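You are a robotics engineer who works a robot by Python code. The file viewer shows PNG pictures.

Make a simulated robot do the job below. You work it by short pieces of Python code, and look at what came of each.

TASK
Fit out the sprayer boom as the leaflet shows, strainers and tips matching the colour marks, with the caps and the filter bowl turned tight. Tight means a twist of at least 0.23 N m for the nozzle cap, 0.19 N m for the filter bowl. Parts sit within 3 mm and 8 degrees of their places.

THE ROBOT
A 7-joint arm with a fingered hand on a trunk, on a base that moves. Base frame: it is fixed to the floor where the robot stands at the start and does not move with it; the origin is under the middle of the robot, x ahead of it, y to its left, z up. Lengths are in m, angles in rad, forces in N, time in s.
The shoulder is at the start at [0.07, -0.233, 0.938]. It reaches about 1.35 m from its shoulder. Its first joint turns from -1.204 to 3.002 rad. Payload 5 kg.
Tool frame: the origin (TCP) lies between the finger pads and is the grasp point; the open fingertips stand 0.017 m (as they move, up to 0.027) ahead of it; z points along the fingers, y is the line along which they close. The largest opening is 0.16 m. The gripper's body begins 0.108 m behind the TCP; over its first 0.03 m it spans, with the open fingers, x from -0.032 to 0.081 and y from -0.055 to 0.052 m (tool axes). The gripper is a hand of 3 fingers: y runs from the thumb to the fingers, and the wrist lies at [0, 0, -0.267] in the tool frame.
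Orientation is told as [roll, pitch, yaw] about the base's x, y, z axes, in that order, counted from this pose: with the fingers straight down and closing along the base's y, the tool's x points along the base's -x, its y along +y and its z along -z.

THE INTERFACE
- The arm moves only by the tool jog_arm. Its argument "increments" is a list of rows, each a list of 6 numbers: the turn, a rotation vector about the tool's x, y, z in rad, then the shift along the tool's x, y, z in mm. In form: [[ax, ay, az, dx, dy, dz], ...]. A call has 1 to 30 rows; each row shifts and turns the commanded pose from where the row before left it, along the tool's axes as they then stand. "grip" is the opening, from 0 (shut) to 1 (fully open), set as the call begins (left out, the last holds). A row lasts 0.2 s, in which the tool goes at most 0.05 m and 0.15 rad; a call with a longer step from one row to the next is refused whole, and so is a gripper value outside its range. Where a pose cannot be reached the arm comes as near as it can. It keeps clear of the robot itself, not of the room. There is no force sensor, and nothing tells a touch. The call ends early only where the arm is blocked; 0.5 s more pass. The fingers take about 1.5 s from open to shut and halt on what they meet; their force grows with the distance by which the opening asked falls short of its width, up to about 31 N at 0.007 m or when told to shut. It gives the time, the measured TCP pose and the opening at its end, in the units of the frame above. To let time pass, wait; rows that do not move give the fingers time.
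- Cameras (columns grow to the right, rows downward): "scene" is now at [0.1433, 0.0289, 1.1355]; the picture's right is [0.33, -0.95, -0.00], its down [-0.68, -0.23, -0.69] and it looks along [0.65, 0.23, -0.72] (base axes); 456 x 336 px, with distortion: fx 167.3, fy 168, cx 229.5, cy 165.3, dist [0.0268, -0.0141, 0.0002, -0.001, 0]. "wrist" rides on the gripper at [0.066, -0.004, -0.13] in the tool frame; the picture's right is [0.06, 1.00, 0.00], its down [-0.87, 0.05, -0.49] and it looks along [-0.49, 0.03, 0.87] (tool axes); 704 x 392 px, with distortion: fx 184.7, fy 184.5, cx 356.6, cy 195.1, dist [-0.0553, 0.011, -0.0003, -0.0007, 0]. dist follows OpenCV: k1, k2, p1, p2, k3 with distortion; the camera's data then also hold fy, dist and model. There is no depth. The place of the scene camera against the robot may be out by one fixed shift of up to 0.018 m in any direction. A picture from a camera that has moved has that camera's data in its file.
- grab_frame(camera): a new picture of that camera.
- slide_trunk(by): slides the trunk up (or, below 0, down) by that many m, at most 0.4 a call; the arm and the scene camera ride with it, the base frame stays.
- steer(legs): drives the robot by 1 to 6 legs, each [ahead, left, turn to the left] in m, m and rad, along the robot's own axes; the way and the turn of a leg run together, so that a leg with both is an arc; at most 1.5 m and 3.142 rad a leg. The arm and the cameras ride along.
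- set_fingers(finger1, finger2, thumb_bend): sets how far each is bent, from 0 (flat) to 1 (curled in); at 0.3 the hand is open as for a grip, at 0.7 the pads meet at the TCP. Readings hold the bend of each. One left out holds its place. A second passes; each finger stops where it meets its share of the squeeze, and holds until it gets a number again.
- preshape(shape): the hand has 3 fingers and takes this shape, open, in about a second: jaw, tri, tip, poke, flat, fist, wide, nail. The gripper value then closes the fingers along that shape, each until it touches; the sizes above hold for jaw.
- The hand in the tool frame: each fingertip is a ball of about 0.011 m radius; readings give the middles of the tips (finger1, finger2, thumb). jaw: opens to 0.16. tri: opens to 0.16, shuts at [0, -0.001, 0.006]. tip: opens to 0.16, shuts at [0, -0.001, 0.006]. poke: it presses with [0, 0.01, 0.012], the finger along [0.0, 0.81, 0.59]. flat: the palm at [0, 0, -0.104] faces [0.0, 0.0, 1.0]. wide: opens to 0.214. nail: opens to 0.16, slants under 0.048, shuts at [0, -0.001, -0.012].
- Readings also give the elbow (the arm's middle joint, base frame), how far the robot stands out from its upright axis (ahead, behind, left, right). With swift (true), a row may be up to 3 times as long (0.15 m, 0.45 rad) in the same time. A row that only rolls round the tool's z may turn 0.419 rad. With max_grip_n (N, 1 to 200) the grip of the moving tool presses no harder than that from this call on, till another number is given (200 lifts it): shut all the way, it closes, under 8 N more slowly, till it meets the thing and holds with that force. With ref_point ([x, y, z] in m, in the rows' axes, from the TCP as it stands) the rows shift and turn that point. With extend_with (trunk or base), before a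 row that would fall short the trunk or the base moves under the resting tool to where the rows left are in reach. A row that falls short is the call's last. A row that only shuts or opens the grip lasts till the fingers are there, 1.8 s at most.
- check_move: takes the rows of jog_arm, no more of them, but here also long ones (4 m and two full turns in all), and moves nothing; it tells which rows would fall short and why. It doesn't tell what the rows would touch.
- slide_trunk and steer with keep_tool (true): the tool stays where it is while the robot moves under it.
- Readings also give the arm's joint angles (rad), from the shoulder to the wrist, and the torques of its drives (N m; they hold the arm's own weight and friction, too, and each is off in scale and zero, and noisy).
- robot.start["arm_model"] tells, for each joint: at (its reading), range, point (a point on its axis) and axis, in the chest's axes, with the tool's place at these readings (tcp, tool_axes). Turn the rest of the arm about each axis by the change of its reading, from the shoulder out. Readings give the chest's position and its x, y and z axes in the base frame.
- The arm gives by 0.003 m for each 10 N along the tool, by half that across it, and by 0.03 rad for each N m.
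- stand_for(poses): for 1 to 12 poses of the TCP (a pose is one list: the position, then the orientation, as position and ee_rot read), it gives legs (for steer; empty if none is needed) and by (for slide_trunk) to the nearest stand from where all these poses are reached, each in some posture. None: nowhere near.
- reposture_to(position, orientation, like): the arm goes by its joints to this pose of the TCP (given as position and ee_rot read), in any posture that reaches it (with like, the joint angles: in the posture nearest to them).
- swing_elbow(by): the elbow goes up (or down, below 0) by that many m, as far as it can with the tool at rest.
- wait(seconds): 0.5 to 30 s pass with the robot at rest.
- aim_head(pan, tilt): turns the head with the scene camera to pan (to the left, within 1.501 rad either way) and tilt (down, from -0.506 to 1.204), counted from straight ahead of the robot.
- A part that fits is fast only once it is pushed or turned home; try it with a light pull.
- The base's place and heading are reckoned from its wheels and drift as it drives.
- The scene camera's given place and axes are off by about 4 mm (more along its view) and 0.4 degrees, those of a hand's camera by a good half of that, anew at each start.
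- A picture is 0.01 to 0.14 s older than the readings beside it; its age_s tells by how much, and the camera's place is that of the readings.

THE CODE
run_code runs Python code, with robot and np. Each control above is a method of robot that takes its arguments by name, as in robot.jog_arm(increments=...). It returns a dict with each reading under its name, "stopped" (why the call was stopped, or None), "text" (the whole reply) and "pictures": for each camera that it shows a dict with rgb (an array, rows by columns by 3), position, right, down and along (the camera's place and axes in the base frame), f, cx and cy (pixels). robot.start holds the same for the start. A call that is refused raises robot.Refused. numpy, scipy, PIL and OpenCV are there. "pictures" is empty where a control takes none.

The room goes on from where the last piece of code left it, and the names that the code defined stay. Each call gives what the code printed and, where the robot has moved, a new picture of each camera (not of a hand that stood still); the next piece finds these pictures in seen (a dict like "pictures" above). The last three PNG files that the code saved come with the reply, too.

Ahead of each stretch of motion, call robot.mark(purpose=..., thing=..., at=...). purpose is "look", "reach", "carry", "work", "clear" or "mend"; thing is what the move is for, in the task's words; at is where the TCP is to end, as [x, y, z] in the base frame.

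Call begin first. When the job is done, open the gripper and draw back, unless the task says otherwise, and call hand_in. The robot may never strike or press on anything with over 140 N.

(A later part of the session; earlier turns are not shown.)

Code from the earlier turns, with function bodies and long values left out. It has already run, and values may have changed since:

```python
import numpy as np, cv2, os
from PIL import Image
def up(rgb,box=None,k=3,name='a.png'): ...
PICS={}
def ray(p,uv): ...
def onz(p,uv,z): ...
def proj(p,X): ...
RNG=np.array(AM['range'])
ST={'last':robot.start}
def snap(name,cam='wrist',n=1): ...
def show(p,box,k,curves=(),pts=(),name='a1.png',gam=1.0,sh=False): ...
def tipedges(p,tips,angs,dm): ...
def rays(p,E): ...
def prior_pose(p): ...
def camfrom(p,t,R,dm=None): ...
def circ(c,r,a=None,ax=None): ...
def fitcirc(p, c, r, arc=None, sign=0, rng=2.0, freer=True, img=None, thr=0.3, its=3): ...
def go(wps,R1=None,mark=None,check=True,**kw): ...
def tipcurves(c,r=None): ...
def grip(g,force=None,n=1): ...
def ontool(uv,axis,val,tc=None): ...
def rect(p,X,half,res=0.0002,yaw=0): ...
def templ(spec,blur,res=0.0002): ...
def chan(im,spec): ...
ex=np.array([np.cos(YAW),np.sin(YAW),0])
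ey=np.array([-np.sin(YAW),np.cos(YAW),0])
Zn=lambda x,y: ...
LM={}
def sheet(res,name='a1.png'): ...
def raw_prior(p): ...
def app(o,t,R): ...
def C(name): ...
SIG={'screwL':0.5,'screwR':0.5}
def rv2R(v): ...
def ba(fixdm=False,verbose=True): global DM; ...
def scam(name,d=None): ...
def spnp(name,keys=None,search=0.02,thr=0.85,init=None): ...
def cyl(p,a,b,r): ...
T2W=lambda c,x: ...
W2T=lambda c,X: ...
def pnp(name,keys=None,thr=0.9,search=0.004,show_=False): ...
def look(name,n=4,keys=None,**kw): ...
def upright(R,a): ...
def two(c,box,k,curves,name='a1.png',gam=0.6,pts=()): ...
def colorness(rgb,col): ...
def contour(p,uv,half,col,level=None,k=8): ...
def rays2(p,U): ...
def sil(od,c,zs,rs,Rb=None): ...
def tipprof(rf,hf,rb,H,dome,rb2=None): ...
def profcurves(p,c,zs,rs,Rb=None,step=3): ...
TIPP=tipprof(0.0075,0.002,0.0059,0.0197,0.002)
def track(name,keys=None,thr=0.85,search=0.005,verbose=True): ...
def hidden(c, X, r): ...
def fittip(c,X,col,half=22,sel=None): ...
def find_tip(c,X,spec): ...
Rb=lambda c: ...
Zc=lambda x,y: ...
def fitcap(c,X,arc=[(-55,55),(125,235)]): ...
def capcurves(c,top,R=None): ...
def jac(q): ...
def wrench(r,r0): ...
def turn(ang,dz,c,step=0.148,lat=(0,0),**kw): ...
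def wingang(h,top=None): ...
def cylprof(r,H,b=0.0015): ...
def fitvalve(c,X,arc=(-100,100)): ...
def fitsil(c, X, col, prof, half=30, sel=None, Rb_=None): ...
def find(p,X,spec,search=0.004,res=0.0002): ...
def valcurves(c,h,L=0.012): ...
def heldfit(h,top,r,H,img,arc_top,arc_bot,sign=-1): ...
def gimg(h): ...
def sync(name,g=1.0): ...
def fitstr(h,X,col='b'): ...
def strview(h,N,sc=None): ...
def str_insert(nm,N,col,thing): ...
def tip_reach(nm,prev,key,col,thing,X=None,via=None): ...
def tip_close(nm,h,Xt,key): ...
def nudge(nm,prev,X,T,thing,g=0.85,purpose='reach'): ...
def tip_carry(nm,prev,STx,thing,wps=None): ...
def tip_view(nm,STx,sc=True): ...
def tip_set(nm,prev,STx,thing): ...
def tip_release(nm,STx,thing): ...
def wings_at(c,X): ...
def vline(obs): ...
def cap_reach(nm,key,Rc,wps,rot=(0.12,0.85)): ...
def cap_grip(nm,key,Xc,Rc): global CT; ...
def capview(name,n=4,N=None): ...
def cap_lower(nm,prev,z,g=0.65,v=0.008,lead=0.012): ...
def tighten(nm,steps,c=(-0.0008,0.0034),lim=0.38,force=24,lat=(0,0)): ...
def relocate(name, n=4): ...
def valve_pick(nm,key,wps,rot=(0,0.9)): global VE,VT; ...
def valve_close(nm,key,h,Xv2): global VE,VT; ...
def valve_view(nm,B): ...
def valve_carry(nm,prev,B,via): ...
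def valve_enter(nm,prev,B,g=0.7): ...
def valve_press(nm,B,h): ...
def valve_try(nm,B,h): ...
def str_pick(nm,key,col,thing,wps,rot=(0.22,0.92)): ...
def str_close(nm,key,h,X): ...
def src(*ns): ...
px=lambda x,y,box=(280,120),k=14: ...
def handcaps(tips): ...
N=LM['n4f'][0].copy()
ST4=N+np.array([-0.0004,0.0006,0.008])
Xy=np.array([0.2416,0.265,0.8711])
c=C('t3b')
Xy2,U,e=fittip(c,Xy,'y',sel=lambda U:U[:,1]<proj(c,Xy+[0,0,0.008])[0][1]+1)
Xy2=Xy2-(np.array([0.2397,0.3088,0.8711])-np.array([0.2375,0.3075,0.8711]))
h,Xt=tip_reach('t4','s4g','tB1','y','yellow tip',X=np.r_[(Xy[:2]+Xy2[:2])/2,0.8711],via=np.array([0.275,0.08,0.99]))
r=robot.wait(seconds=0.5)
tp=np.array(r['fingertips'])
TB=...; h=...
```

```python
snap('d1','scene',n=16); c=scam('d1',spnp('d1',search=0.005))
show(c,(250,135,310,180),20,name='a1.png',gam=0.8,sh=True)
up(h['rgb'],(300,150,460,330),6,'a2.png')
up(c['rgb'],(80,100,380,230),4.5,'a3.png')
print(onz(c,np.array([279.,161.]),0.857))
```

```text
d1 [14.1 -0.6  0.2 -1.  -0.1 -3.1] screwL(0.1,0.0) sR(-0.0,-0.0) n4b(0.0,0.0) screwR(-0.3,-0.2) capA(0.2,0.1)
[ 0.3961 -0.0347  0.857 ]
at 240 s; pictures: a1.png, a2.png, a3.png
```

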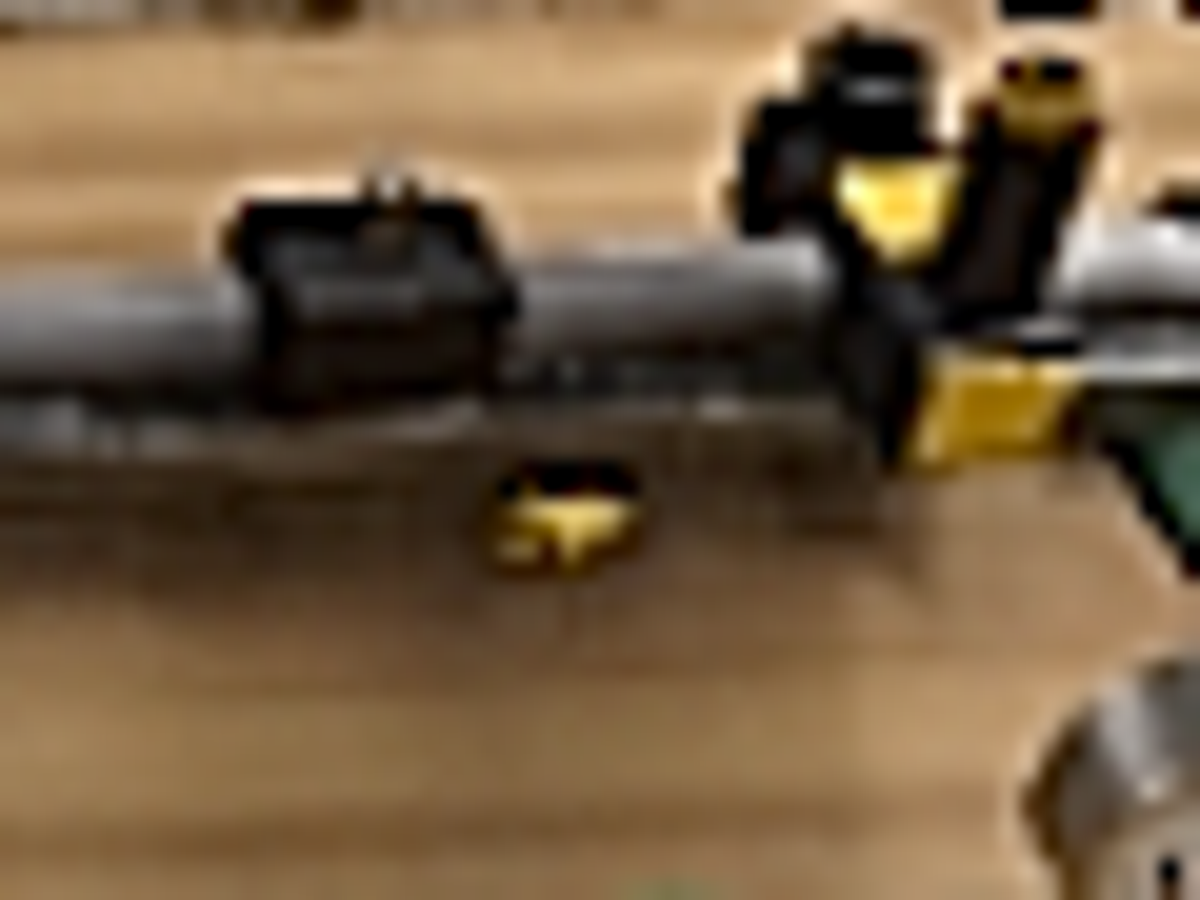

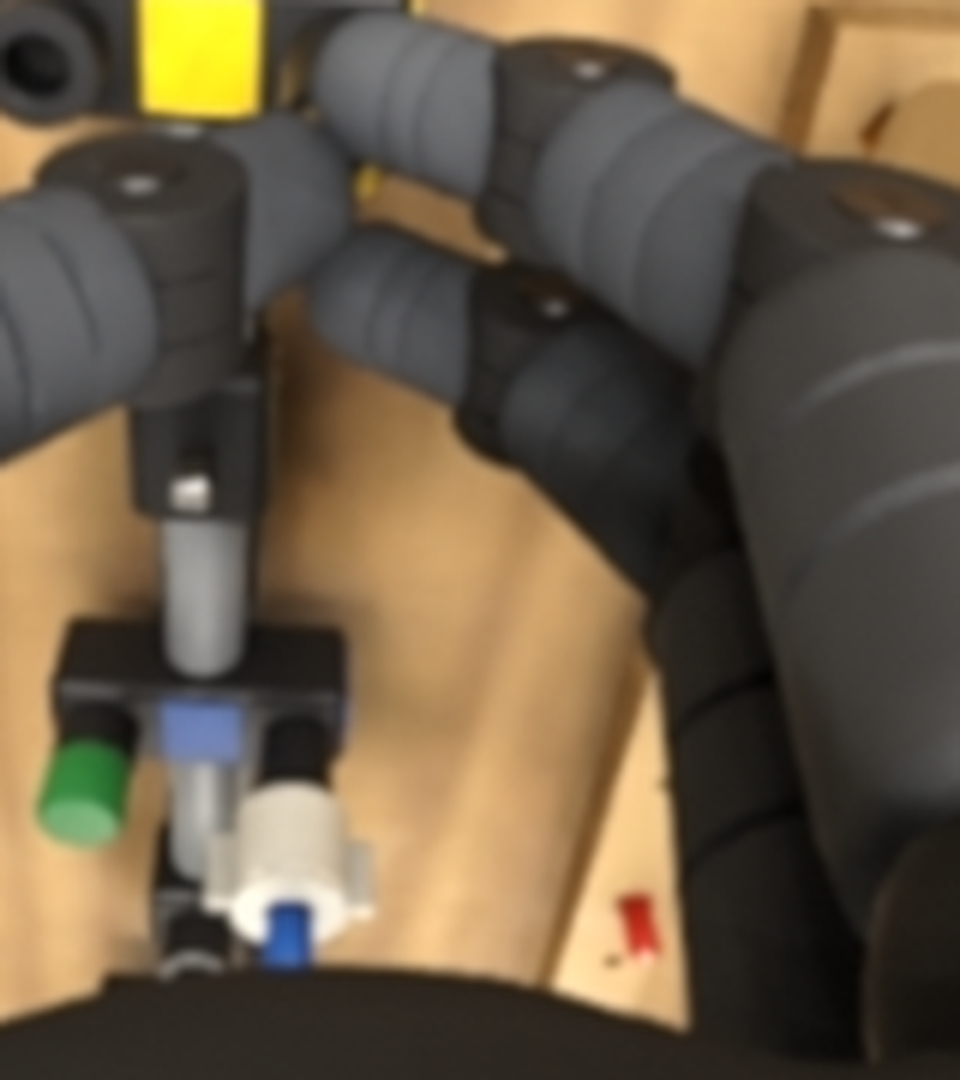

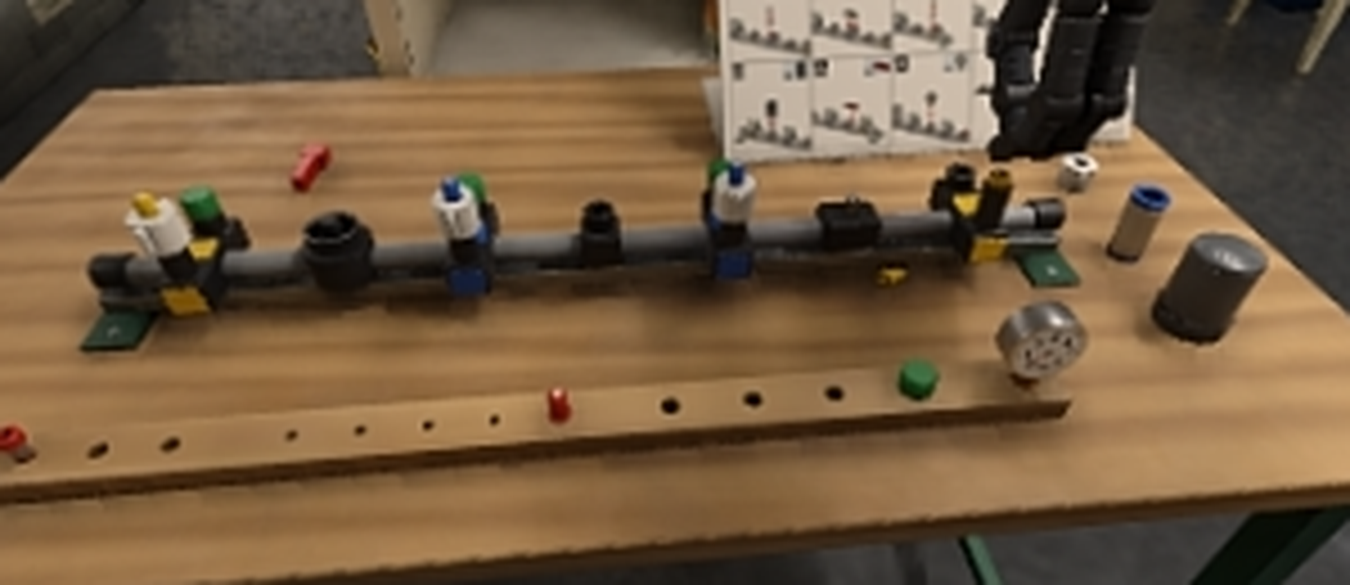

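```python
robot.mark(purpose='mend',thing='yellow tip',at=list(map(float,ST['cmd'][0])))
r=robot.preshape(shape='nail'); ST['last']=r; print(r['text'][:1200])
h=look('d2',12); Xd=np.array([0.396,-0.034,0.857]); u=proj(h,Xd)[0]; print(u)
show(h,(u[0]-45,u[1]-45,u[0]+35,u[1]+35),13,name='a1.png',gam=0.7,sh=True)
```

```text
time_s: 241.2
position: [0.4057, -0.1008, 0.9789]
ee_rot: [-0.004, 0.0, 1.655]
width: 0.1486
shape: nail
bend: [0.32, 0.34, 0.33]
fingertips: [[0.015, 0.0861, 0.0085], [-0.0152, 0.0823, 0.0101], [-0.0001, -0.0882, 0.0064]]
joint angles: [2.576, 0.667, -2.307, 2.049, -1.211, 0.637, -0.449]
joint torques: [31.99, -13.34, 11.79, -9.82, -0.13, -0.21, -0.41]
elbow: [0.095, -0.4036, 1.4202]
trunk travel left (down, up): [-0.437, 0.503]
robot x, y, heading: [-0.2433, 0.1575, -0.005]
stands out: [0.752, 0.28, 0.28, 0.661]
chest position: [-0.2368, 0.1519, 1.0463]
chest axes: [[1.0, -0.0068, -0.0035], [0.0068, 1.0, 0.004], [0.0035, -0.004, 1.0]]
head pan, tilt: [0.0, 0.721]
  pnp [-0.7 -0.1  0.3  0.8  0.1 -0.1] n4b(0.4,0.0) lab4(-0.2,-0.4) screwR(0.1,1.1) lab3(-0.0,0.6)
d2 est [ 0.4049 -0.1009  0.9784] [-0.0032 -0.0006  1.6538] est-cmd [-0.1  1.5 -0.3] [ 1. -3. -2.]
[355.0651 188.8186]
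at 241 s; pictures: scene, wrist, a1.png
```

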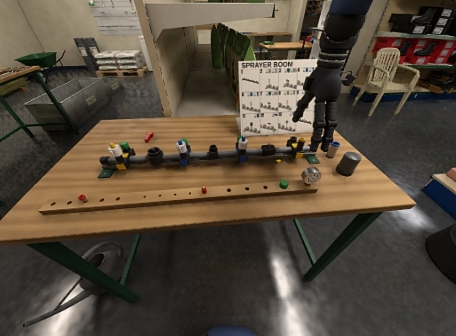

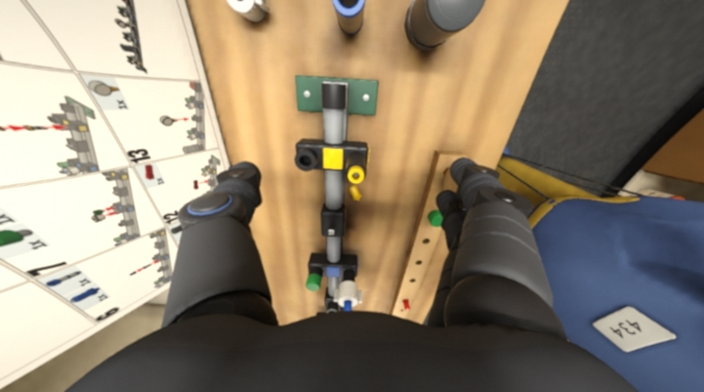

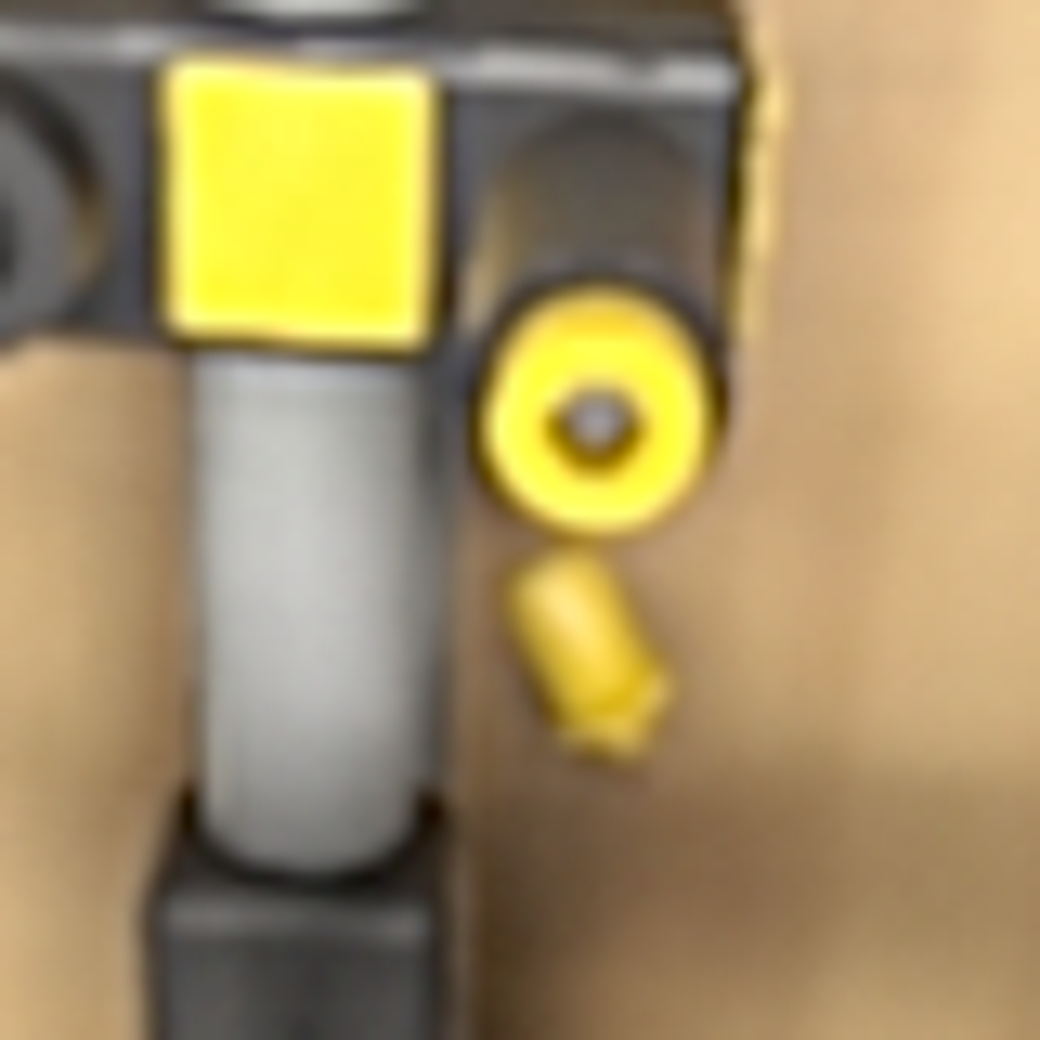

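```python
box=(int(u[0]-45),int(u[1]-45)); P=lambda x,y:np.array([box[0]+(x+.5)/13-.5,box[1]+(y+.5)/13-.5])
ZT=0.8505
def toB(X): d=np.array(X)-np.r_[LM['lab4'][0][:2],0]; return np.array([d@ex,d@ey,d[2]])
def frB(a,b,z): return np.r_[LM['lab4'][0][:2],0]+a*ex+b*ey+np.array([0,0,z])
U=contour(h,P(590,660),14,'y'); U=U[U[:,1]>P(0,560)[1]]
zs=np.r_[np.linspace(-0.007,-0.0001,6),TIPP[0]]; rs=np.r_[[0.003]*6,TIPP[1]]
def lying(x,tilt=0.0):
    a=np.array([np.cos(x[2])*np.cos(tilt),np.sin(x[2])*np.cos(tilt),np.sin(tilt)]); b=np.array([-np.sin(x[2]),np.cos(x[2]),0]); return np.array([x[0],x[1],ZT+0.0075]),np.c_[b,np.cross(a,b),a]
def silg(od,c,Rb_,zs,rs):
    o,d=od; pts=c+zs[:,None]*Rb_[:,2]; a=Rb_[:,2]
    out=[]
    # distance of ray to each disc (approx. by sampling rim points in the image plane)
    return None
Xdome=onz(h,P(550,555),ZT+0.006); Xfl=onz(h,P(615,712),ZT+0.0075); Xst=onz(h,P(632,755),ZT+0.008)
print('dome',Xdome,toB(Xdome),'flange',Xfl,toB(Xfl),'stub',Xst,toB(Xst)); d=Xdome-Xfl; print(np.degrees(np.arctan2(d[1],d[0])),np.linalg.norm(d))
x0=[Xfl[0],Xfl[1],np.arctan2(d[1],d[0])]; cc,Rr=lying(x0,-0.09)
A=show(h,(335,175,375,215),18,profcurves(h,cc,zs,rs,Rb=Rr),name=None,gam=0.7,sh=True)
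c=scam('d1',spnp('d1',search=0.005)); B_=show(c,(268,150,292,174),30,profcurves(c,cc,zs,rs,Rb=Rr),name=None,gam=0.7,sh=True)
Image.fromarray(np.hstack([A,B_])).save('a1.png')
# boom cross-section from a side view
m=C('v3c'); cur=[proj(m,[frB(a,b,z) for b in np.linspace(0.02,0.2,10)]) for a,z in((0,0.888),(-0.011,0.888),(-0.0125,0.875),(-0.0125,0.86),(-0.0125,0.8505))]
two(m,(40,0,260,260),3.2,cur,name='a2.png',gam=0.7)
m=C('c3c'); cur=[proj(m,[frB(a,b,z) for b in np.linspace(-0.09,0.0,10)]) for a,z in((0,0.888),(-0.011,0.888),(-0.0125,0.875),(-0.0125,0.86),(-0.0125,0.8505))]
two(m,(480,130,620,260),5,cur,name='a3.png',gam=0.6)
```

```text
dome [ 0.4017 -0.0392  0.8565] [-0.0244  0.0568  0.8565] flange [ 0.3911 -0.0199  0.858 ] [-0.0333  0.0768  0.858 ] stub [ 0.3882 -0.0145  0.8585] [-0.0357  0.0825  0.8585]
-61.12318237384663 0.021990289918496015
d1 [14.1 -0.6  0.2 -1.  -0.1 -3.1] screwL(0.1,0.0) sR(-0.0,-0.0) n4b(0.0,0.0) screwR(-0.3,-0.2) capA(0.2,0.1)
at 241 s; pictures: a1.png, a2.png, a3.png
```

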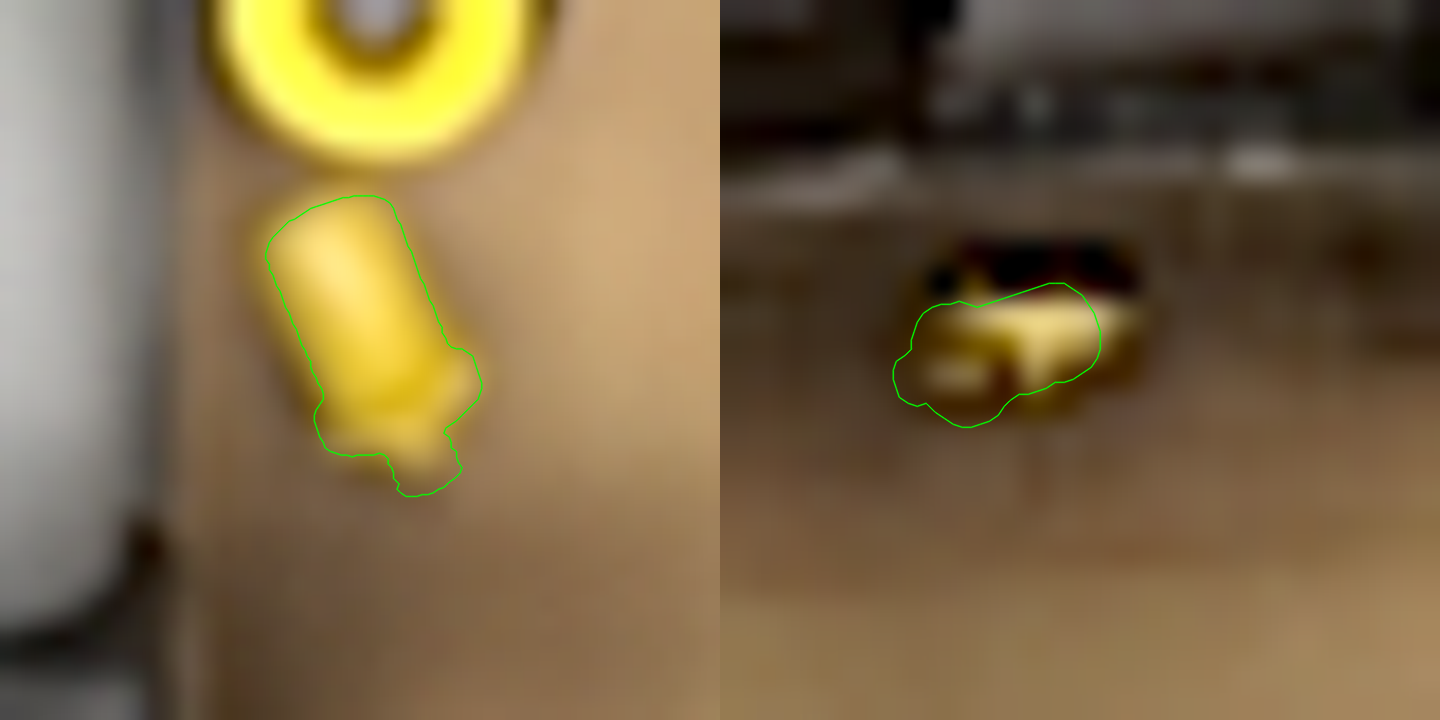

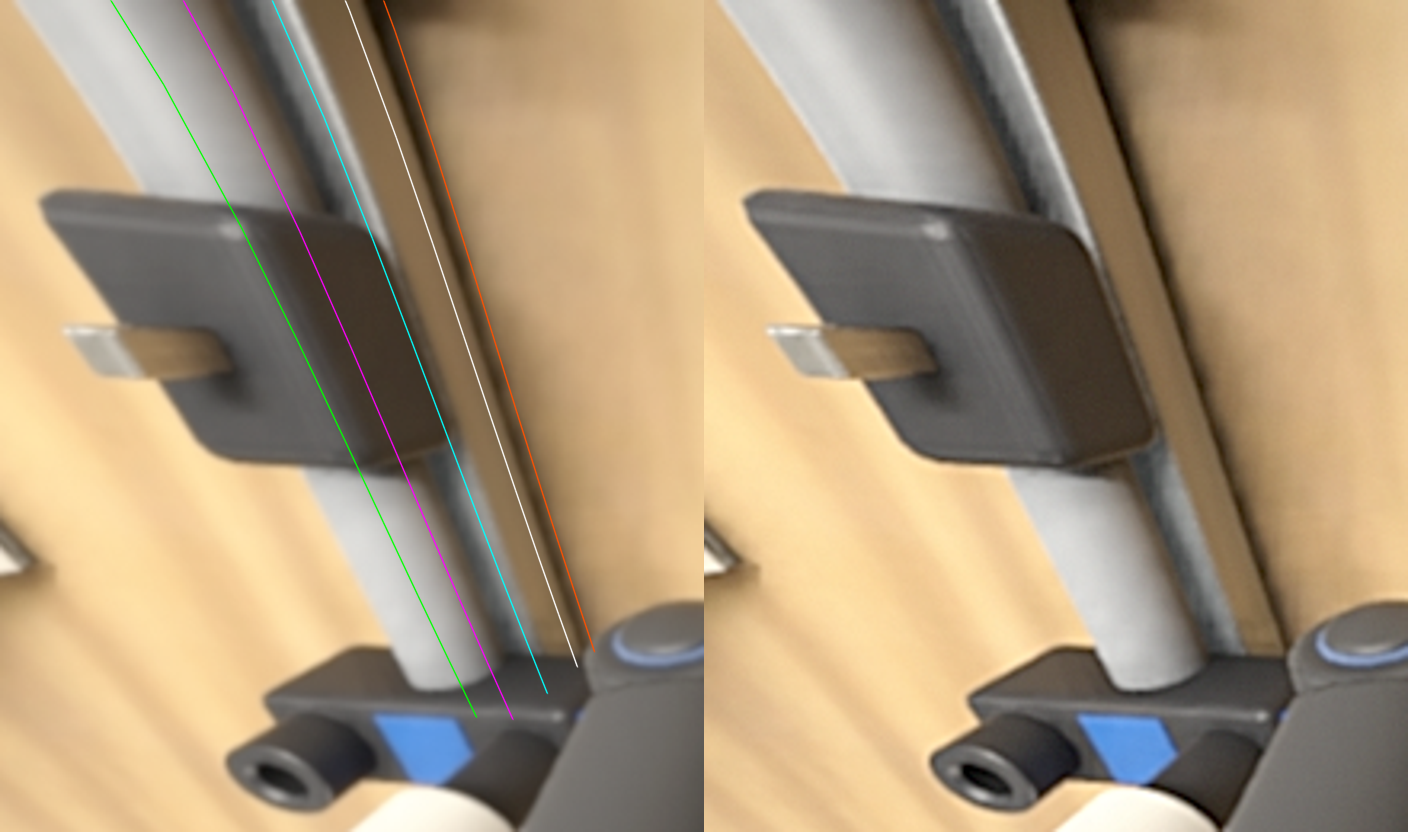

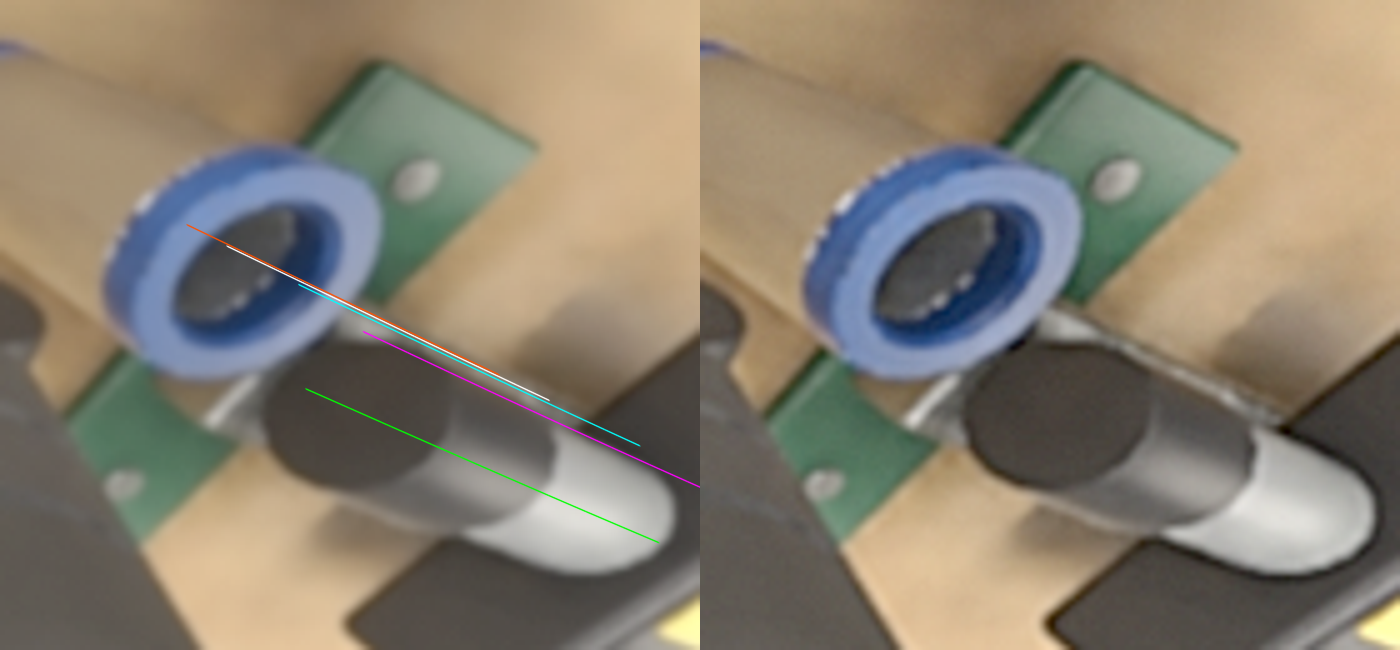

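```python
ims=[]
for n in('t4e','t4b','c3j','d2'):
    p=PICS[n]; print(n,p['r']['fingertips'],p['r'].get('bend'))
    ims.append(show(p,(150,130,570,260),3.6,name=None,gam=0.45,sh=True))
Image.fromarray(np.vstack(ims[:2])).save('a1.png'); Image.fromarray(np.vstack(ims[2:])).save('a2.png')
snap('d2S','scene',n=12); c=scam('d2S',spnp('d2S',search=0.005)); show(c,(280,20,380,170),8,name='a3.png',gam=0.5,sh=True)
```

```text
t4e [[0.0145, 0.0072, 0.0054], [-0.0152, 0.0077, 0.005], [0.0006, -0.0081, 0.0037]] [0.71, 0.71, 0.72]
t4b [[0.0148, 0.0174, 0.0057], [-0.0144, 0.0174, 0.0058], [0.0004, -0.0202, 0.0049]] [0.66, 0.66, 0.66]
c3j [[0.0145, 0.0359, 0.0061], [-0.0142, 0.034, 0.0066], [0.0008, -0.036, 0.0053]] [0.57, 0.58, 0.58]
d2 [[0.015, 0.0861, 0.0085], [-0.0152, 0.0823, 0.0101], [-0.0001, -0.0882, 0.0064]] [0.32, 0.34, 0.33]
d2S [14.8 -2.   0.   0.1 -0.  -1.1] screwL(0.1,0.0) sR(-0.1,-0.0) n4b(0.1,0.1) screwR(-0.1,-0.1)
at 241 s; pictures: a1.png, a2.png, a3.png
```

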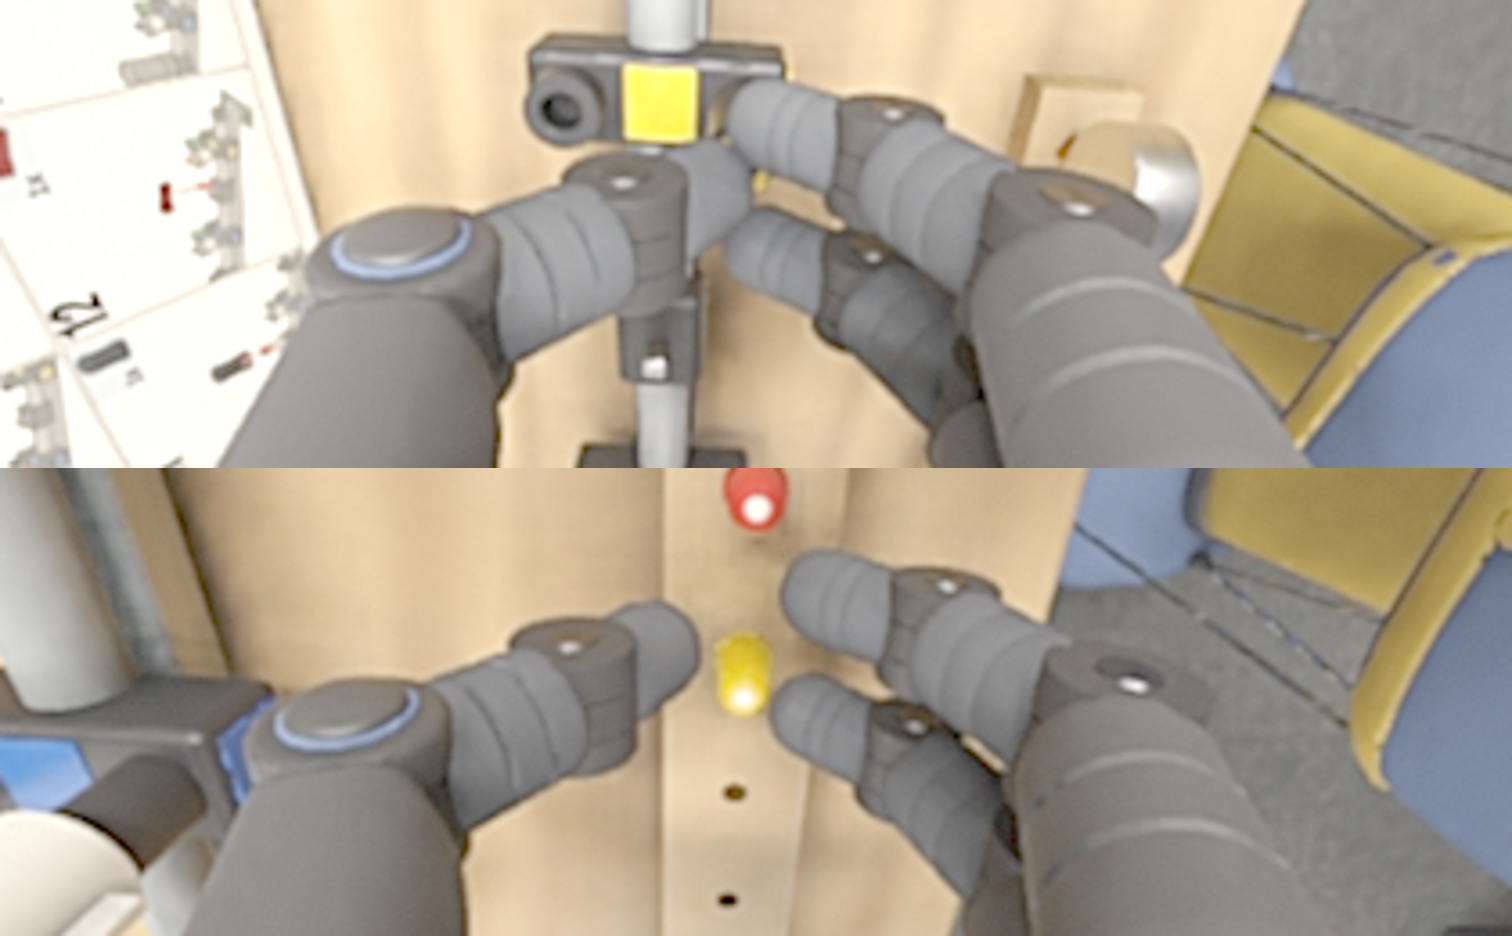

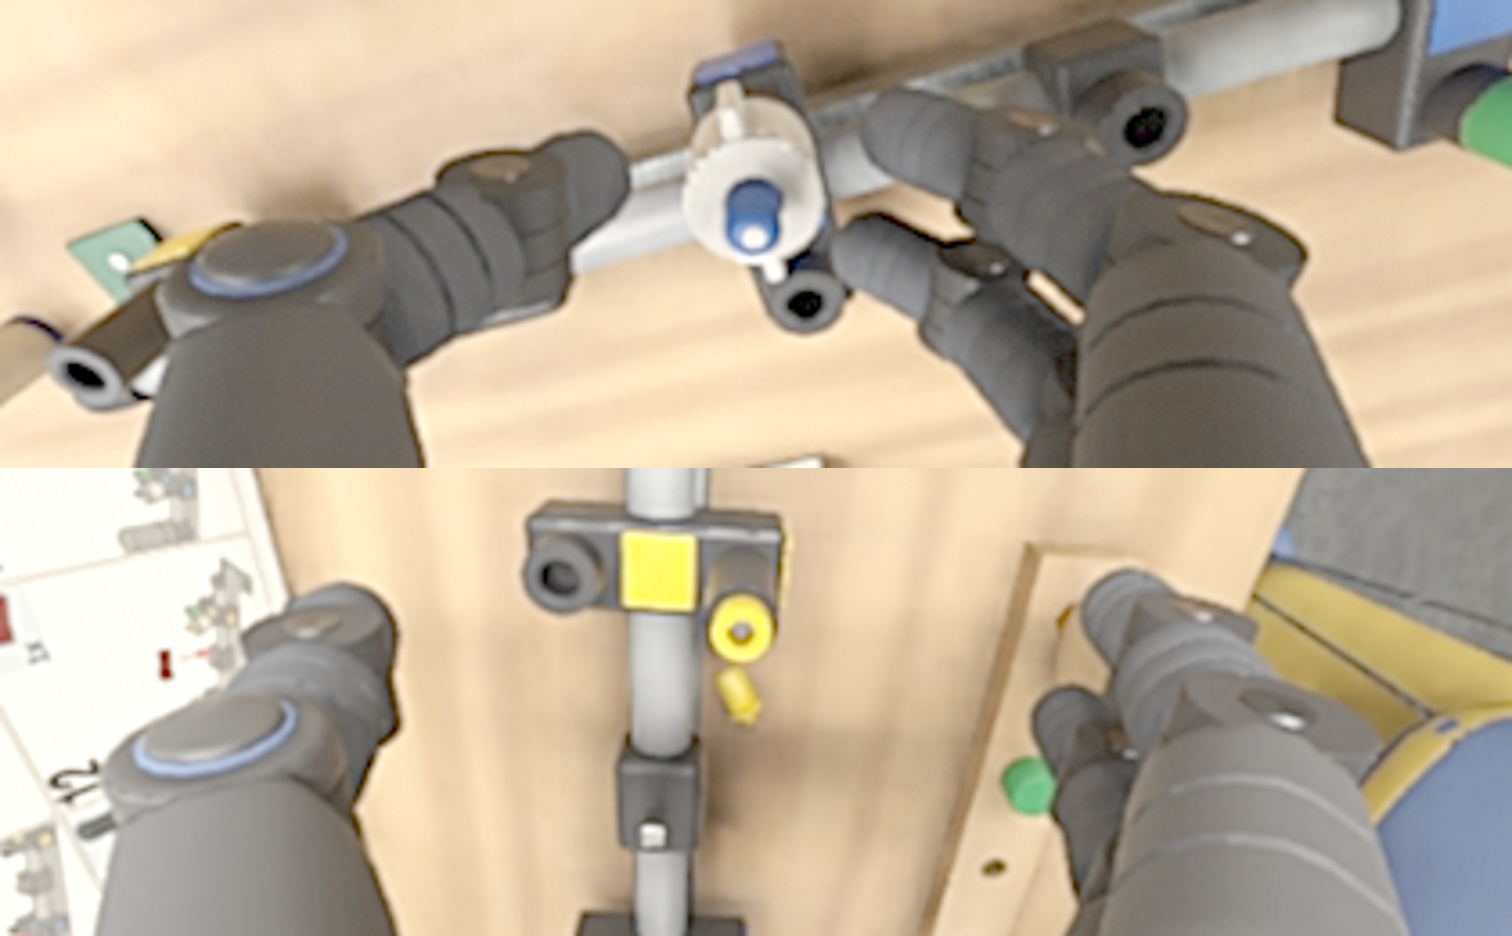

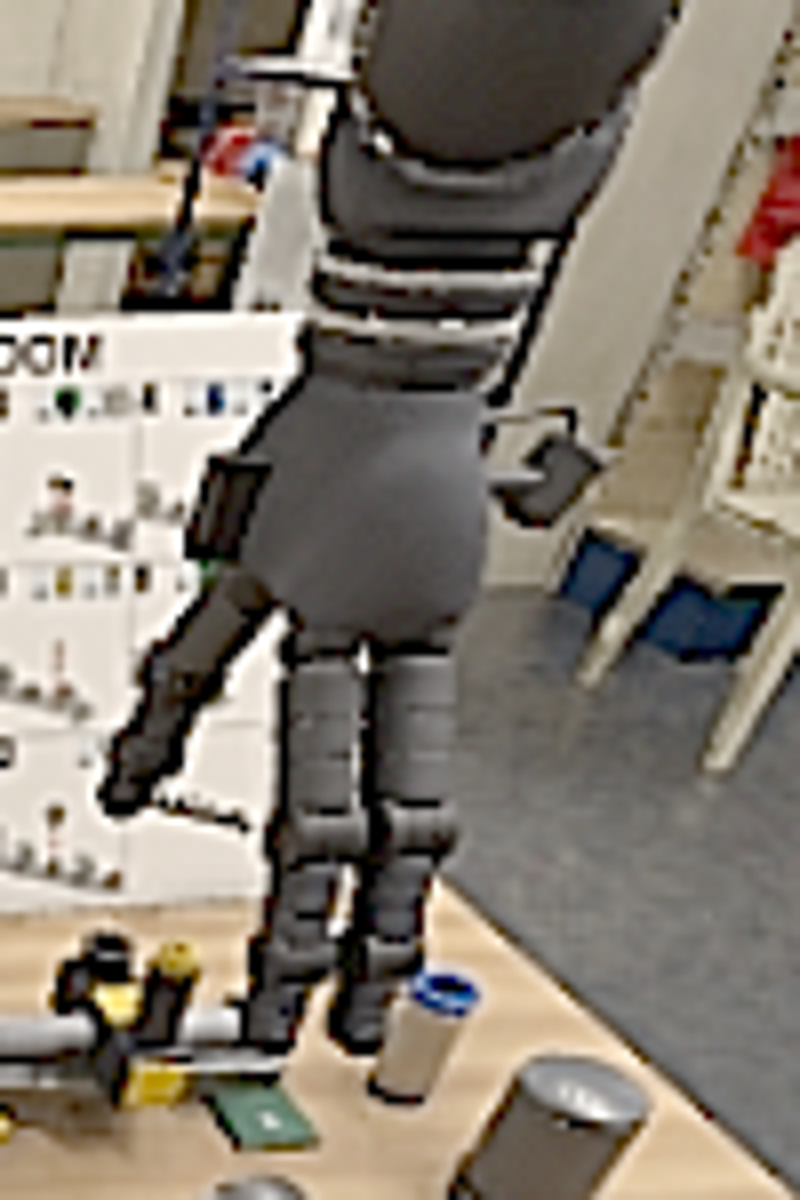

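```python
JP={'t4e':dict(tP=(400,240),tD=(625,177),fD=(890,110),fP=(1070,197),gD=(866,250)),
't4b':dict(tP=(347,243),tD=(572,174),fD=(944,114),fP=(1128,206),gD=(910,253)),
'c3j':dict(tP=(268,255),tD=(505,167),fD=(1034,121),fP=(1213,222),gD=(984,260)),
'd2':dict(tP=(215,265),tD=(318,158),fD=(1190,142),fP=(1275,235),gD=(1120,275))}
def hray(n,xy):
    c=C(n); o,d=ray(c,np.array([150+(xy[0]+.5)/3.6-.5,130+(xy[1]+.5)/3.6-.5])); return W2T(c,o),c['R'].T@d
def atx(n,xy,x): o,d=hray(n,xy); return o+d*(x-o[0])/d[0]
for n,J in JP.items():
    print(n,PICS[n]['r']['fingertips'])
    for xf in (0.010,0.012,0.014):
        print('  xf',xf,'fD',atx(n,J['fD'],0.015+xf)[1:],'gD',atx(n,J['gD'],-0.015+xf)[1:],'fP',atx(n,J['fP'],0.015+xf+0.002)[1:],'tD',atx(n,J['tD'],xf+0.001)[1:],'tP',atx(n,J['tP'],xf+0.005)[1:])
print(RNG)
```

```text
t4e [[0.0145, 0.0072, 0.0054], [-0.0152, 0.0077, 0.005], [0.0006, -0.0081, 0.0037]]
  xf 0.01 fD [ 0.0276 -0.01  ] gD [ 0.0272 -0.0121] fP [ 0.0452 -0.0495] tD [-0.0221 -0.017 ] tP [-0.0488 -0.0509]
  xf 0.012 fD [ 0.0261 -0.0162] gD [ 0.0263 -0.0155] fP [ 0.0426 -0.0539] tD [-0.0213 -0.0213] tP [-0.0469 -0.0542]
  xf 0.014 fD [ 0.0245 -0.0224] gD [ 0.0255 -0.019 ] fP [ 0.04   -0.0583] tD [-0.0206 -0.0256] tP [-0.0451 -0.0575]
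t4b [[0.0148, 0.0174, 0.0057], [-0.0144, 0.0174, 0.0058], [0.0004, -0.0202, 0.0049]]
  xf 0.01 fD [ 0.0381 -0.0103] gD [ 0.0365 -0.0123] fP [ 0.0528 -0.0513] tD [-0.0321 -0.017 ] tP [-0.0556 -0.0525]
  xf 0.012 fD [ 0.036  -0.0164] gD [ 0.0354 -0.0158] fP [ 0.0498 -0.0556] tD [-0.031  -0.0213] tP [-0.0535 -0.0557]
  xf 0.014 fD [ 0.0339 -0.0226] gD [ 0.0343 -0.0192] fP [ 0.0468 -0.0599] tD [-0.0299 -0.0256] tP [-0.0513 -0.0589]
c3j [[0.0145, 0.0359, 0.0061], [-0.0142, 0.034, 0.0066], [0.0008, -0.036, 0.0053]]
  xf 0.01 fD [ 0.0557 -0.0108] gD [ 0.0521 -0.0136] fP [ 0.0632 -0.0548] tD [-0.0452 -0.0155] tP [-0.0643 -0.0567]
  xf 0.012 fD [ 0.0528 -0.0169] gD [ 0.0506 -0.017 ] fP [ 0.0597 -0.0589] tD [-0.0437 -0.0198] tP [-0.0618 -0.0597]
  xf 0.014 fD [ 0.0498 -0.0231] gD [ 0.049  -0.0204] fP [ 0.0561 -0.063 ] tD [-0.0421 -0.0242] tP [-0.0593 -0.0628]
d2 [[0.015, 0.0861, 0.0085], [-0.0152, 0.0823, 0.0101], [-0.0001, -0.0882, 0.0064]]
  xf 0.01 fD [ 0.0842 -0.0166] gD [ 0.0806 -0.0169] fP [ 0.0703 -0.0576] tD [-0.0812 -0.0159] tP [-0.0695 -0.0598]
  xf 0.012 fD [ 0.0798 -0.0225] gD [ 0.0782 -0.0202] fP [ 0.0664 -0.0616] tD [-0.0783 -0.0202] tP [-0.0668 -0.0627]
  xf 0.014 fD [ 0.0754 -0.0283] gD [ 0.0758 -0.0235] fP [ 0.0625 -0.0655] tD [-0.0753 -0.0246] tP [-0.0641 -0.0656]
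[[-1.1519  2.9671]
 [-0.4014  2.5656]
 [-2.5656  2.5656]
 [ 0.0349  2.5133]
 [-1.4661  1.4661]
 [-2.0071  2.0071]
 [-3.002   3.002 ]]
at 241 s; pictures: none, as the robot has not moved
```

```python
def chain(tp):
    y=abs(tp[1])
    if tp[1]>0:
        Y=[0.007,0.0174,0.036,0.086,0.092]; D=[(0.0265,-0.015),(0.0365,-0.015),(0.0535,-0.0155),(0.081,-0.021),(0.084,-0.021)]; Pp=[(0.043,-0.053),(0.0505,-0.0545),(0.0605,-0.058),(0.0675,-0.0606),(0.069,-0.061)]; sg=1
    else:
        Y=[0.008,0.02,0.036,0.088,0.093]; D=[(0.0215,-0.020),(0.0313,-0.020),(0.044,-0.019),(0.079,-0.0195),(0.082,-0.02)]; Pp=[(0.047,-0.0535),(0.054,-0.055),(0.0625,-0.059),(0.0675,-0.062),(0.069,-0.062)]; sg=-1
    f=lambda A:np.array([tp[0],sg*np.interp(y,Y,np.array(A)[:,0]),np.interp(y,Y,np.array(A)[:,1])])
    return np.array(tp,float),f(D),f(Pp),np.array([tp[0],sg*0.04,-0.11])
def handsph(tips):
    out=[];lab=[]
    for nm,tp in zip(('f1','f2','th'),tips):
        T,D,Pp,M=chain(tp); k=1.1 if nm=='th' else 1.0
        out.append(np.r_[T,0.0105]); lab.append(nm+'ball')
        for a_,b_,r0,r1,l in((T,D,0.0105,0.0115,'dist'),(D,Pp,0.012*k,0.012*k,'mid'),(Pp,M,0.0145*k,0.0155*k,'prox')):
            for t in np.linspace(0.3,1,4): out.append(np.r_[a_+(b_-a_)*t,r0+(r1-r0)*t]); lab.append(nm+l)
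        for J,r_,w,l in((D,0.011,0.004,'DIP'),(Pp,0.0135,0.005*k,'PIP')):
            for s_ in(-1,1): out.append(np.r_[J+[s_*w,0,0],r_]); lab.append(nm+l)
    for x in(-0.015,0.015):
        for y in(-0.037,0,0.037):
            for z in(-0.122,-0.15): out.append([x,y,z,0.021]); lab.append('palm')
    for z in(-0.18,-0.21,-0.24): out.append([0,0,z,0.04]); lab.append('wrist')
    out.append([0,0,-0.267,0.055]); lab.append('wrist')
    out.append([0.074,-0.004,-0.14,0.02]); lab.append('cam')
    return np.array(out),lab
O4=np.r_[LM['lab4'][0][:2],0]; RB=np.c_[ex,ey,[0,0,1.]]
ENV={}
def ebox(n,a,b,z): ENV[n]=('box',np.array([a[0],b[0],z[0]]),np.array([a[1],b[1],z[1]]))
def ecyl(n,X,r,z0,z1,B=False): ENV[n]=('cyl',np.array(X[:2]) if B else toB(np.r_[X[:2],0])[:2],r,z0,z1)
ebox('table',(-0.26,0.4),(-0.29,1.0),(0.8,ZT)); ebox('bar',(-0.015,0.015),(-0.085,0.69),(0.85,0.871)); ENV['pipe']=('pipe',)
for i,b in zip('4321',(0,0.2,0.4,0.6)):
    ebox('block'+i,(-0.042,0.042),(b-0.0125,b+0.0125),(0.872,0.903)); ecyl('tube'+i,(-0.027,b),0.01,0.9,0.9403,True); ecyl('sock'+i,(0.029,b),0.011,0.9,0.916 if i=='4' else 0.932,True)
    if i!='4': ecyl('cap'+i,(-0.027,b),0.0147,0.928,0.955,True); ebox('wing'+i,(-0.048,-0.006),(b-0.002,b+0.002),(0.93,0.955)); ecyl('tip'+i,(-0.027,b),0.006,0.95,0.97,True)
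ecyl('str4',(-0.027,0),0.0075,0.94,0.9483,True)
ebox('vblock',(-0.016,0.016),(0.08,0.12),(0.87,0.903)); ecyl('stem',(0,0.1),0.005,0.9,0.92,True)
ebox('gblock',(-0.014,0.014),(0.286,0.314),(0.87,0.903)); ecyl('gport',(0,0.3),0.011,0.9,0.918,True); ecyl('fil',(0,0.5),0.025,0.87,0.921,True)
ar=toB(LM['g4'][0])[0]; print('rail a',ar); ebox('rail',(ar-0.021,ar+0.021),(-0.035,0.8),(0.85,0.8705)); ebox('plate',(-0.05,0.05),(-0.085,-0.045),(0.85,0.859))
ecyl('g4',LM['g4'][0],0.011,0.87,0.887); ecyl('gauge',(0.272,-0.088),0.027,0.87,0.94); ecyl('element',(0.4295,-0.2339),0.014,0.85,0.909); ecyl('bowl',(0.35,-0.25),0.027,0.85,0.925); ecyl('capA',LM['capA'][0],0.021,0.85,0.876); ecyl('redtip',(0.245,0.224),0.0075,0.87,0.891)
def clear(t,R,S,lab,skip=(),top=3):
    X=(t+S[:,:3]@R.T-O4)@RB; res=[]
    for n,e in ENV.items():
        if e[0]=='box': q=np.maximum(e[1]-X,X-e[2]); d=np.linalg.norm(np.maximum(q,0),axis=1)+np.minimum(q.max(1),0)
        elif e[0]=='cyl': q=np.c_[np.linalg.norm(X[:,:2]-e[1],axis=1)-e[2],np.maximum(e[3]-X[:,2],X[:,2]-e[4])]; d=np.linalg.norm(np.maximum(q,0),axis=1)+np.minimum(q.max(1),0)
        else: d=np.linalg.norm(np.c_[X[:,0],X[:,2]-0.888,np.maximum(0,np.maximum(-0.085-X[:,1],X[:,1]-0.69))],axis=1)-0.011
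        d=d-S[:,3]
        for (l,en) in skip:
            if en==n: d[[i for i,x in enumerate(lab) if x.startswith(l)]]=9
        i=d.argmin(); res.append((round(d[i]*1000,1),n,lab[i]))
    return sorted(res)[:top]
def pinchframe(f,tilt):
    # f: +1 finger1, -1 finger2; dome toward that finger's side (thumb's links on the dome side) ; returns tool-frame pinch line L (thumb->finger), dome dir D, table normal Up
    L=np.array([f*0.015,0.0255,0.]); L/=np.linalg.norm(L); D0=np.array([f*L[1],-f*L[0],0]); U0=np.array([0,0,-1.])
    return L,D0*np.cos(tilt)+U0*np.sin(tilt),U0*np.cos(tilt)-D0*np.sin(tilt)
def Rfrom(a1,a2,b1,b2): return np.c_[b1,b2,np.cross(b1,b2)]@np.c_[a1,a2,np.cross(a1,a2)].T
def pick2(Xc,phi,f,tilt,sgn=1):
    L,D,Up=pinchframe(f,tilt*sgn); D=D*sgn
    R=Rfrom(D,Up,np.array([np.cos(phi),np.sin(phi),0]),np.array([0,0,1.])); pp=np.array([f*0.0075,0,0.0052])
    return np.r_[Xc[:2],ZT+0.0105]-R@pp,R
for f,sgn in((1,1),(-1,1),(-1,-1)):
    tips=[[0.015,0.018,0.0055],[-0.015,0.018,0.0055],[0,-0.019,0.005]]; S,lab=handsph(tips)
    for a,b,ph in((-0.06,0.118,-53),(-0.07,0.12,-53),(-0.08,0.11,-45),(-0.07,0.07,-30),(-0.095,0.1,5)):
        print(f,sgn,a,b,ph,[(tl,clear(*pick2(frB(a,b,0),np.radians(ph),f,np.radians(tl),sgn),S,lab,skip=[('f1ball' if f==1 else 'f2ball','table'),('thball','table'),('f1dist' if f==1 else 'f2dist','table'),('thdist','table')]+([('f2','table')] if f==1 and tl==0 else [])+([('f1','table')] if f==-1 and tl==0 else []),top=1)[0]) for tl in(0,15,25,35,45)])
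```

```text
rail a -0.15857962455513272
1 1 -0.06 0.118 -53 [(0, (np.float64(-6.1), 'vblock', 'thmid')), (15, (np.float64(-15.6), 'vblock', 'thmid')), (25, (np.float64(-20.8), 'vblock', 'thmid')), (35, (np.float64(-23.6), 'vblock', 'thmid')), (45, (np.float64(-24.6), 'vblock', 'thmid'))]
1 1 -0.07 0.12 -53 [(0, (np.float64(1.4), 'vblock', 'thmid')), (15, (np.float64(-9.7), 'vblock', 'thmid')), (25, (np.float64(-15.7), 'vblock', 'thmid')), (35, (np.float64(-21.1), 'vblock', 'thmid')), (45, (np.float64(-27.4), 'vblock', 'thPIP'))]
1 1 -0.08 0.11 -45 [(0, (np.float64(8.0), 'vblock', 'thmid')), (15, (np.float64(-3.8), 'vblock', 'thPIP')), (25, (np.float64(-11.8), 'vblock', 'thPIP')), (35, (np.float64(-20.8), 'vblock', 'thPIP')), (45, (np.float64(-24.4), 'vblock', 'thPIP'))]
1 1 -0.07 0.07 -30 [(0, (np.float64(3.5), 'vblock', 'thmid')), (15, (np.float64(-8.6), 'vblock', 'thmid')), (25, (np.float64(-15.7), 'vblock', 'thmid')), (35, (np.float64(-16.5), 'pipe', 'thPIP')), (45, (np.float64(-19.5), 'pipe', 'thmid'))]
1 1 -0.095 0.1 5 [(0, (np.float64(-2.3), 'rail', 'f2dist')), (15, (np.float64(3.6), 'rail', 'f2dist')), (25, (np.float64(6.3), 'rail', 'f2ball')), (35, (np.float64(9.7), 'rail', 'f2ball')), (45, (np.float64(3.8), 'pipe', 'thprox'))]
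-1 1 -0.06 0.118 -53 [(0, (np.float64(9.5), 'bar', 'f2DIP')), (15, (np.float64(7.1), 'table', 'f1ball')), (25, (np.float64(4.7), 'pipe', 'f2mid')), (35, (np.float64(-3.5), 'str4', 'palm')), (45, (np.float64(-19.2), 'tube4', 'palm'))]
-1 1 -0.07 0.12 -53 [(0, (np.float64(12.8), 'cap3', 'f2PIP')), (15, (np.float64(7.1), 'table', 'f1ball')), (25, (np.float64(11.8), 'table', 'f1ball')), (35, (np.float64(2.3), 'tube4', 'palm')), (45, (np.float64(-16.4), 'str4', 'palm'))]
-1 1 -0.08 0.11 -45 [(0, (np.float64(19.7), 'table', 'f2DIP')), (15, (np.float64(7.1), 'table', 'f1ball')), (25, (np.float64(11.8), 'table', 'f1ball')), (35, (np.float64(-3.6), 'str4', 'palm')), (45, (np.float64(-20.3), 'tube4', 'palm'))]
-1 1 -0.07 0.07 -30 [(0, (np.float64(19.7), 'table', 'f2DIP')), (15, (np.float64(7.1), 'table', 'f1ball')), (25, (np.float64(-4.8), 'tube4', 'thprox')), (35, (np.float64(-17.9), 'str4', 'thprox')), (45, (np.float64(-17.0), 'block4', 'thprox'))]
-1 1 -0.095 0.1 5 [(0, (np.float64(-2.4), 'rail', 'f1dist')), (15, (np.float64(3.6), 'rail', 'f1dist')), (25, (np.float64(6.3), 'rail', 'f1ball')), (35, (np.float64(9.7), 'rail', 'f1ball')), (45, (np.float64(3.7), 'pipe', 'thprox'))]
-1 -1 -0.06 0.118 -53 [(0, (np.float64(9.0), 'cap3', 'thPIP')), (15, (np.float64(-7.7), 'table', 'f1ball')), (25, (np.float64(-12.3), 'table', 'f1ball')), (35, (np.float64(-16.6), 'table', 'f1ball')), (45, (np.float64(-20.4), 'table', 'f1ball'))]
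-1 -1 -0.07 0.12 -53 [(0, (np.float64(10.2), 'cap3', 'thPIP')), (15, (np.float64(-7.7), 'table', 'f1ball')), (25, (np.float64(-12.3), 'table', 'f1ball')), (35, (np.float64(-16.6), 'table', 'f1ball')), (45, (np.float64(-20.7), 'tube4', 'palm'))]
-1 -1 -0.08 0.11 -45 [(0, (np.float64(19.7), 'table', 'f2DIP')), (15, (np.float64(-7.7), 'table', 'f1ball')), (25, (np.float64(-12.3), 'table', 'f1ball')), (35, (np.float64(-16.6), 'table', 'f1ball')), (45, (np.float64(-21.0), 'tube4', 'palm'))]
-1 -1 -0.07 0.07 -30 [(0, (np.float64(2.5), 'tube4', 'f1PIP')), (15, (np.float64(-12.4), 'tube4', 'f1prox')), (25, (np.float64(-20.6), 'block4', 'f1PIP')), (35, (np.float64(-23.1), 'block4', 'f1PIP')), (45, (np.float64(-24.5), 'block4', 'f1prox'))]
-1 -1 -0.095 0.1 5 [(0, (np.float64(19.7), 'table', 'f2DIP')), (15, (np.float64(-7.7), 'table', 'f1ball')), (25, (np.float64(-12.3), 'table', 'f1ball')), (35, (np.float64(-16.6), 'table', 'f1ball')), (45, (np.float64(-20.4), 'table', 'f1ball'))]
at 241 s; pictures: none, as the robot has not moved
```

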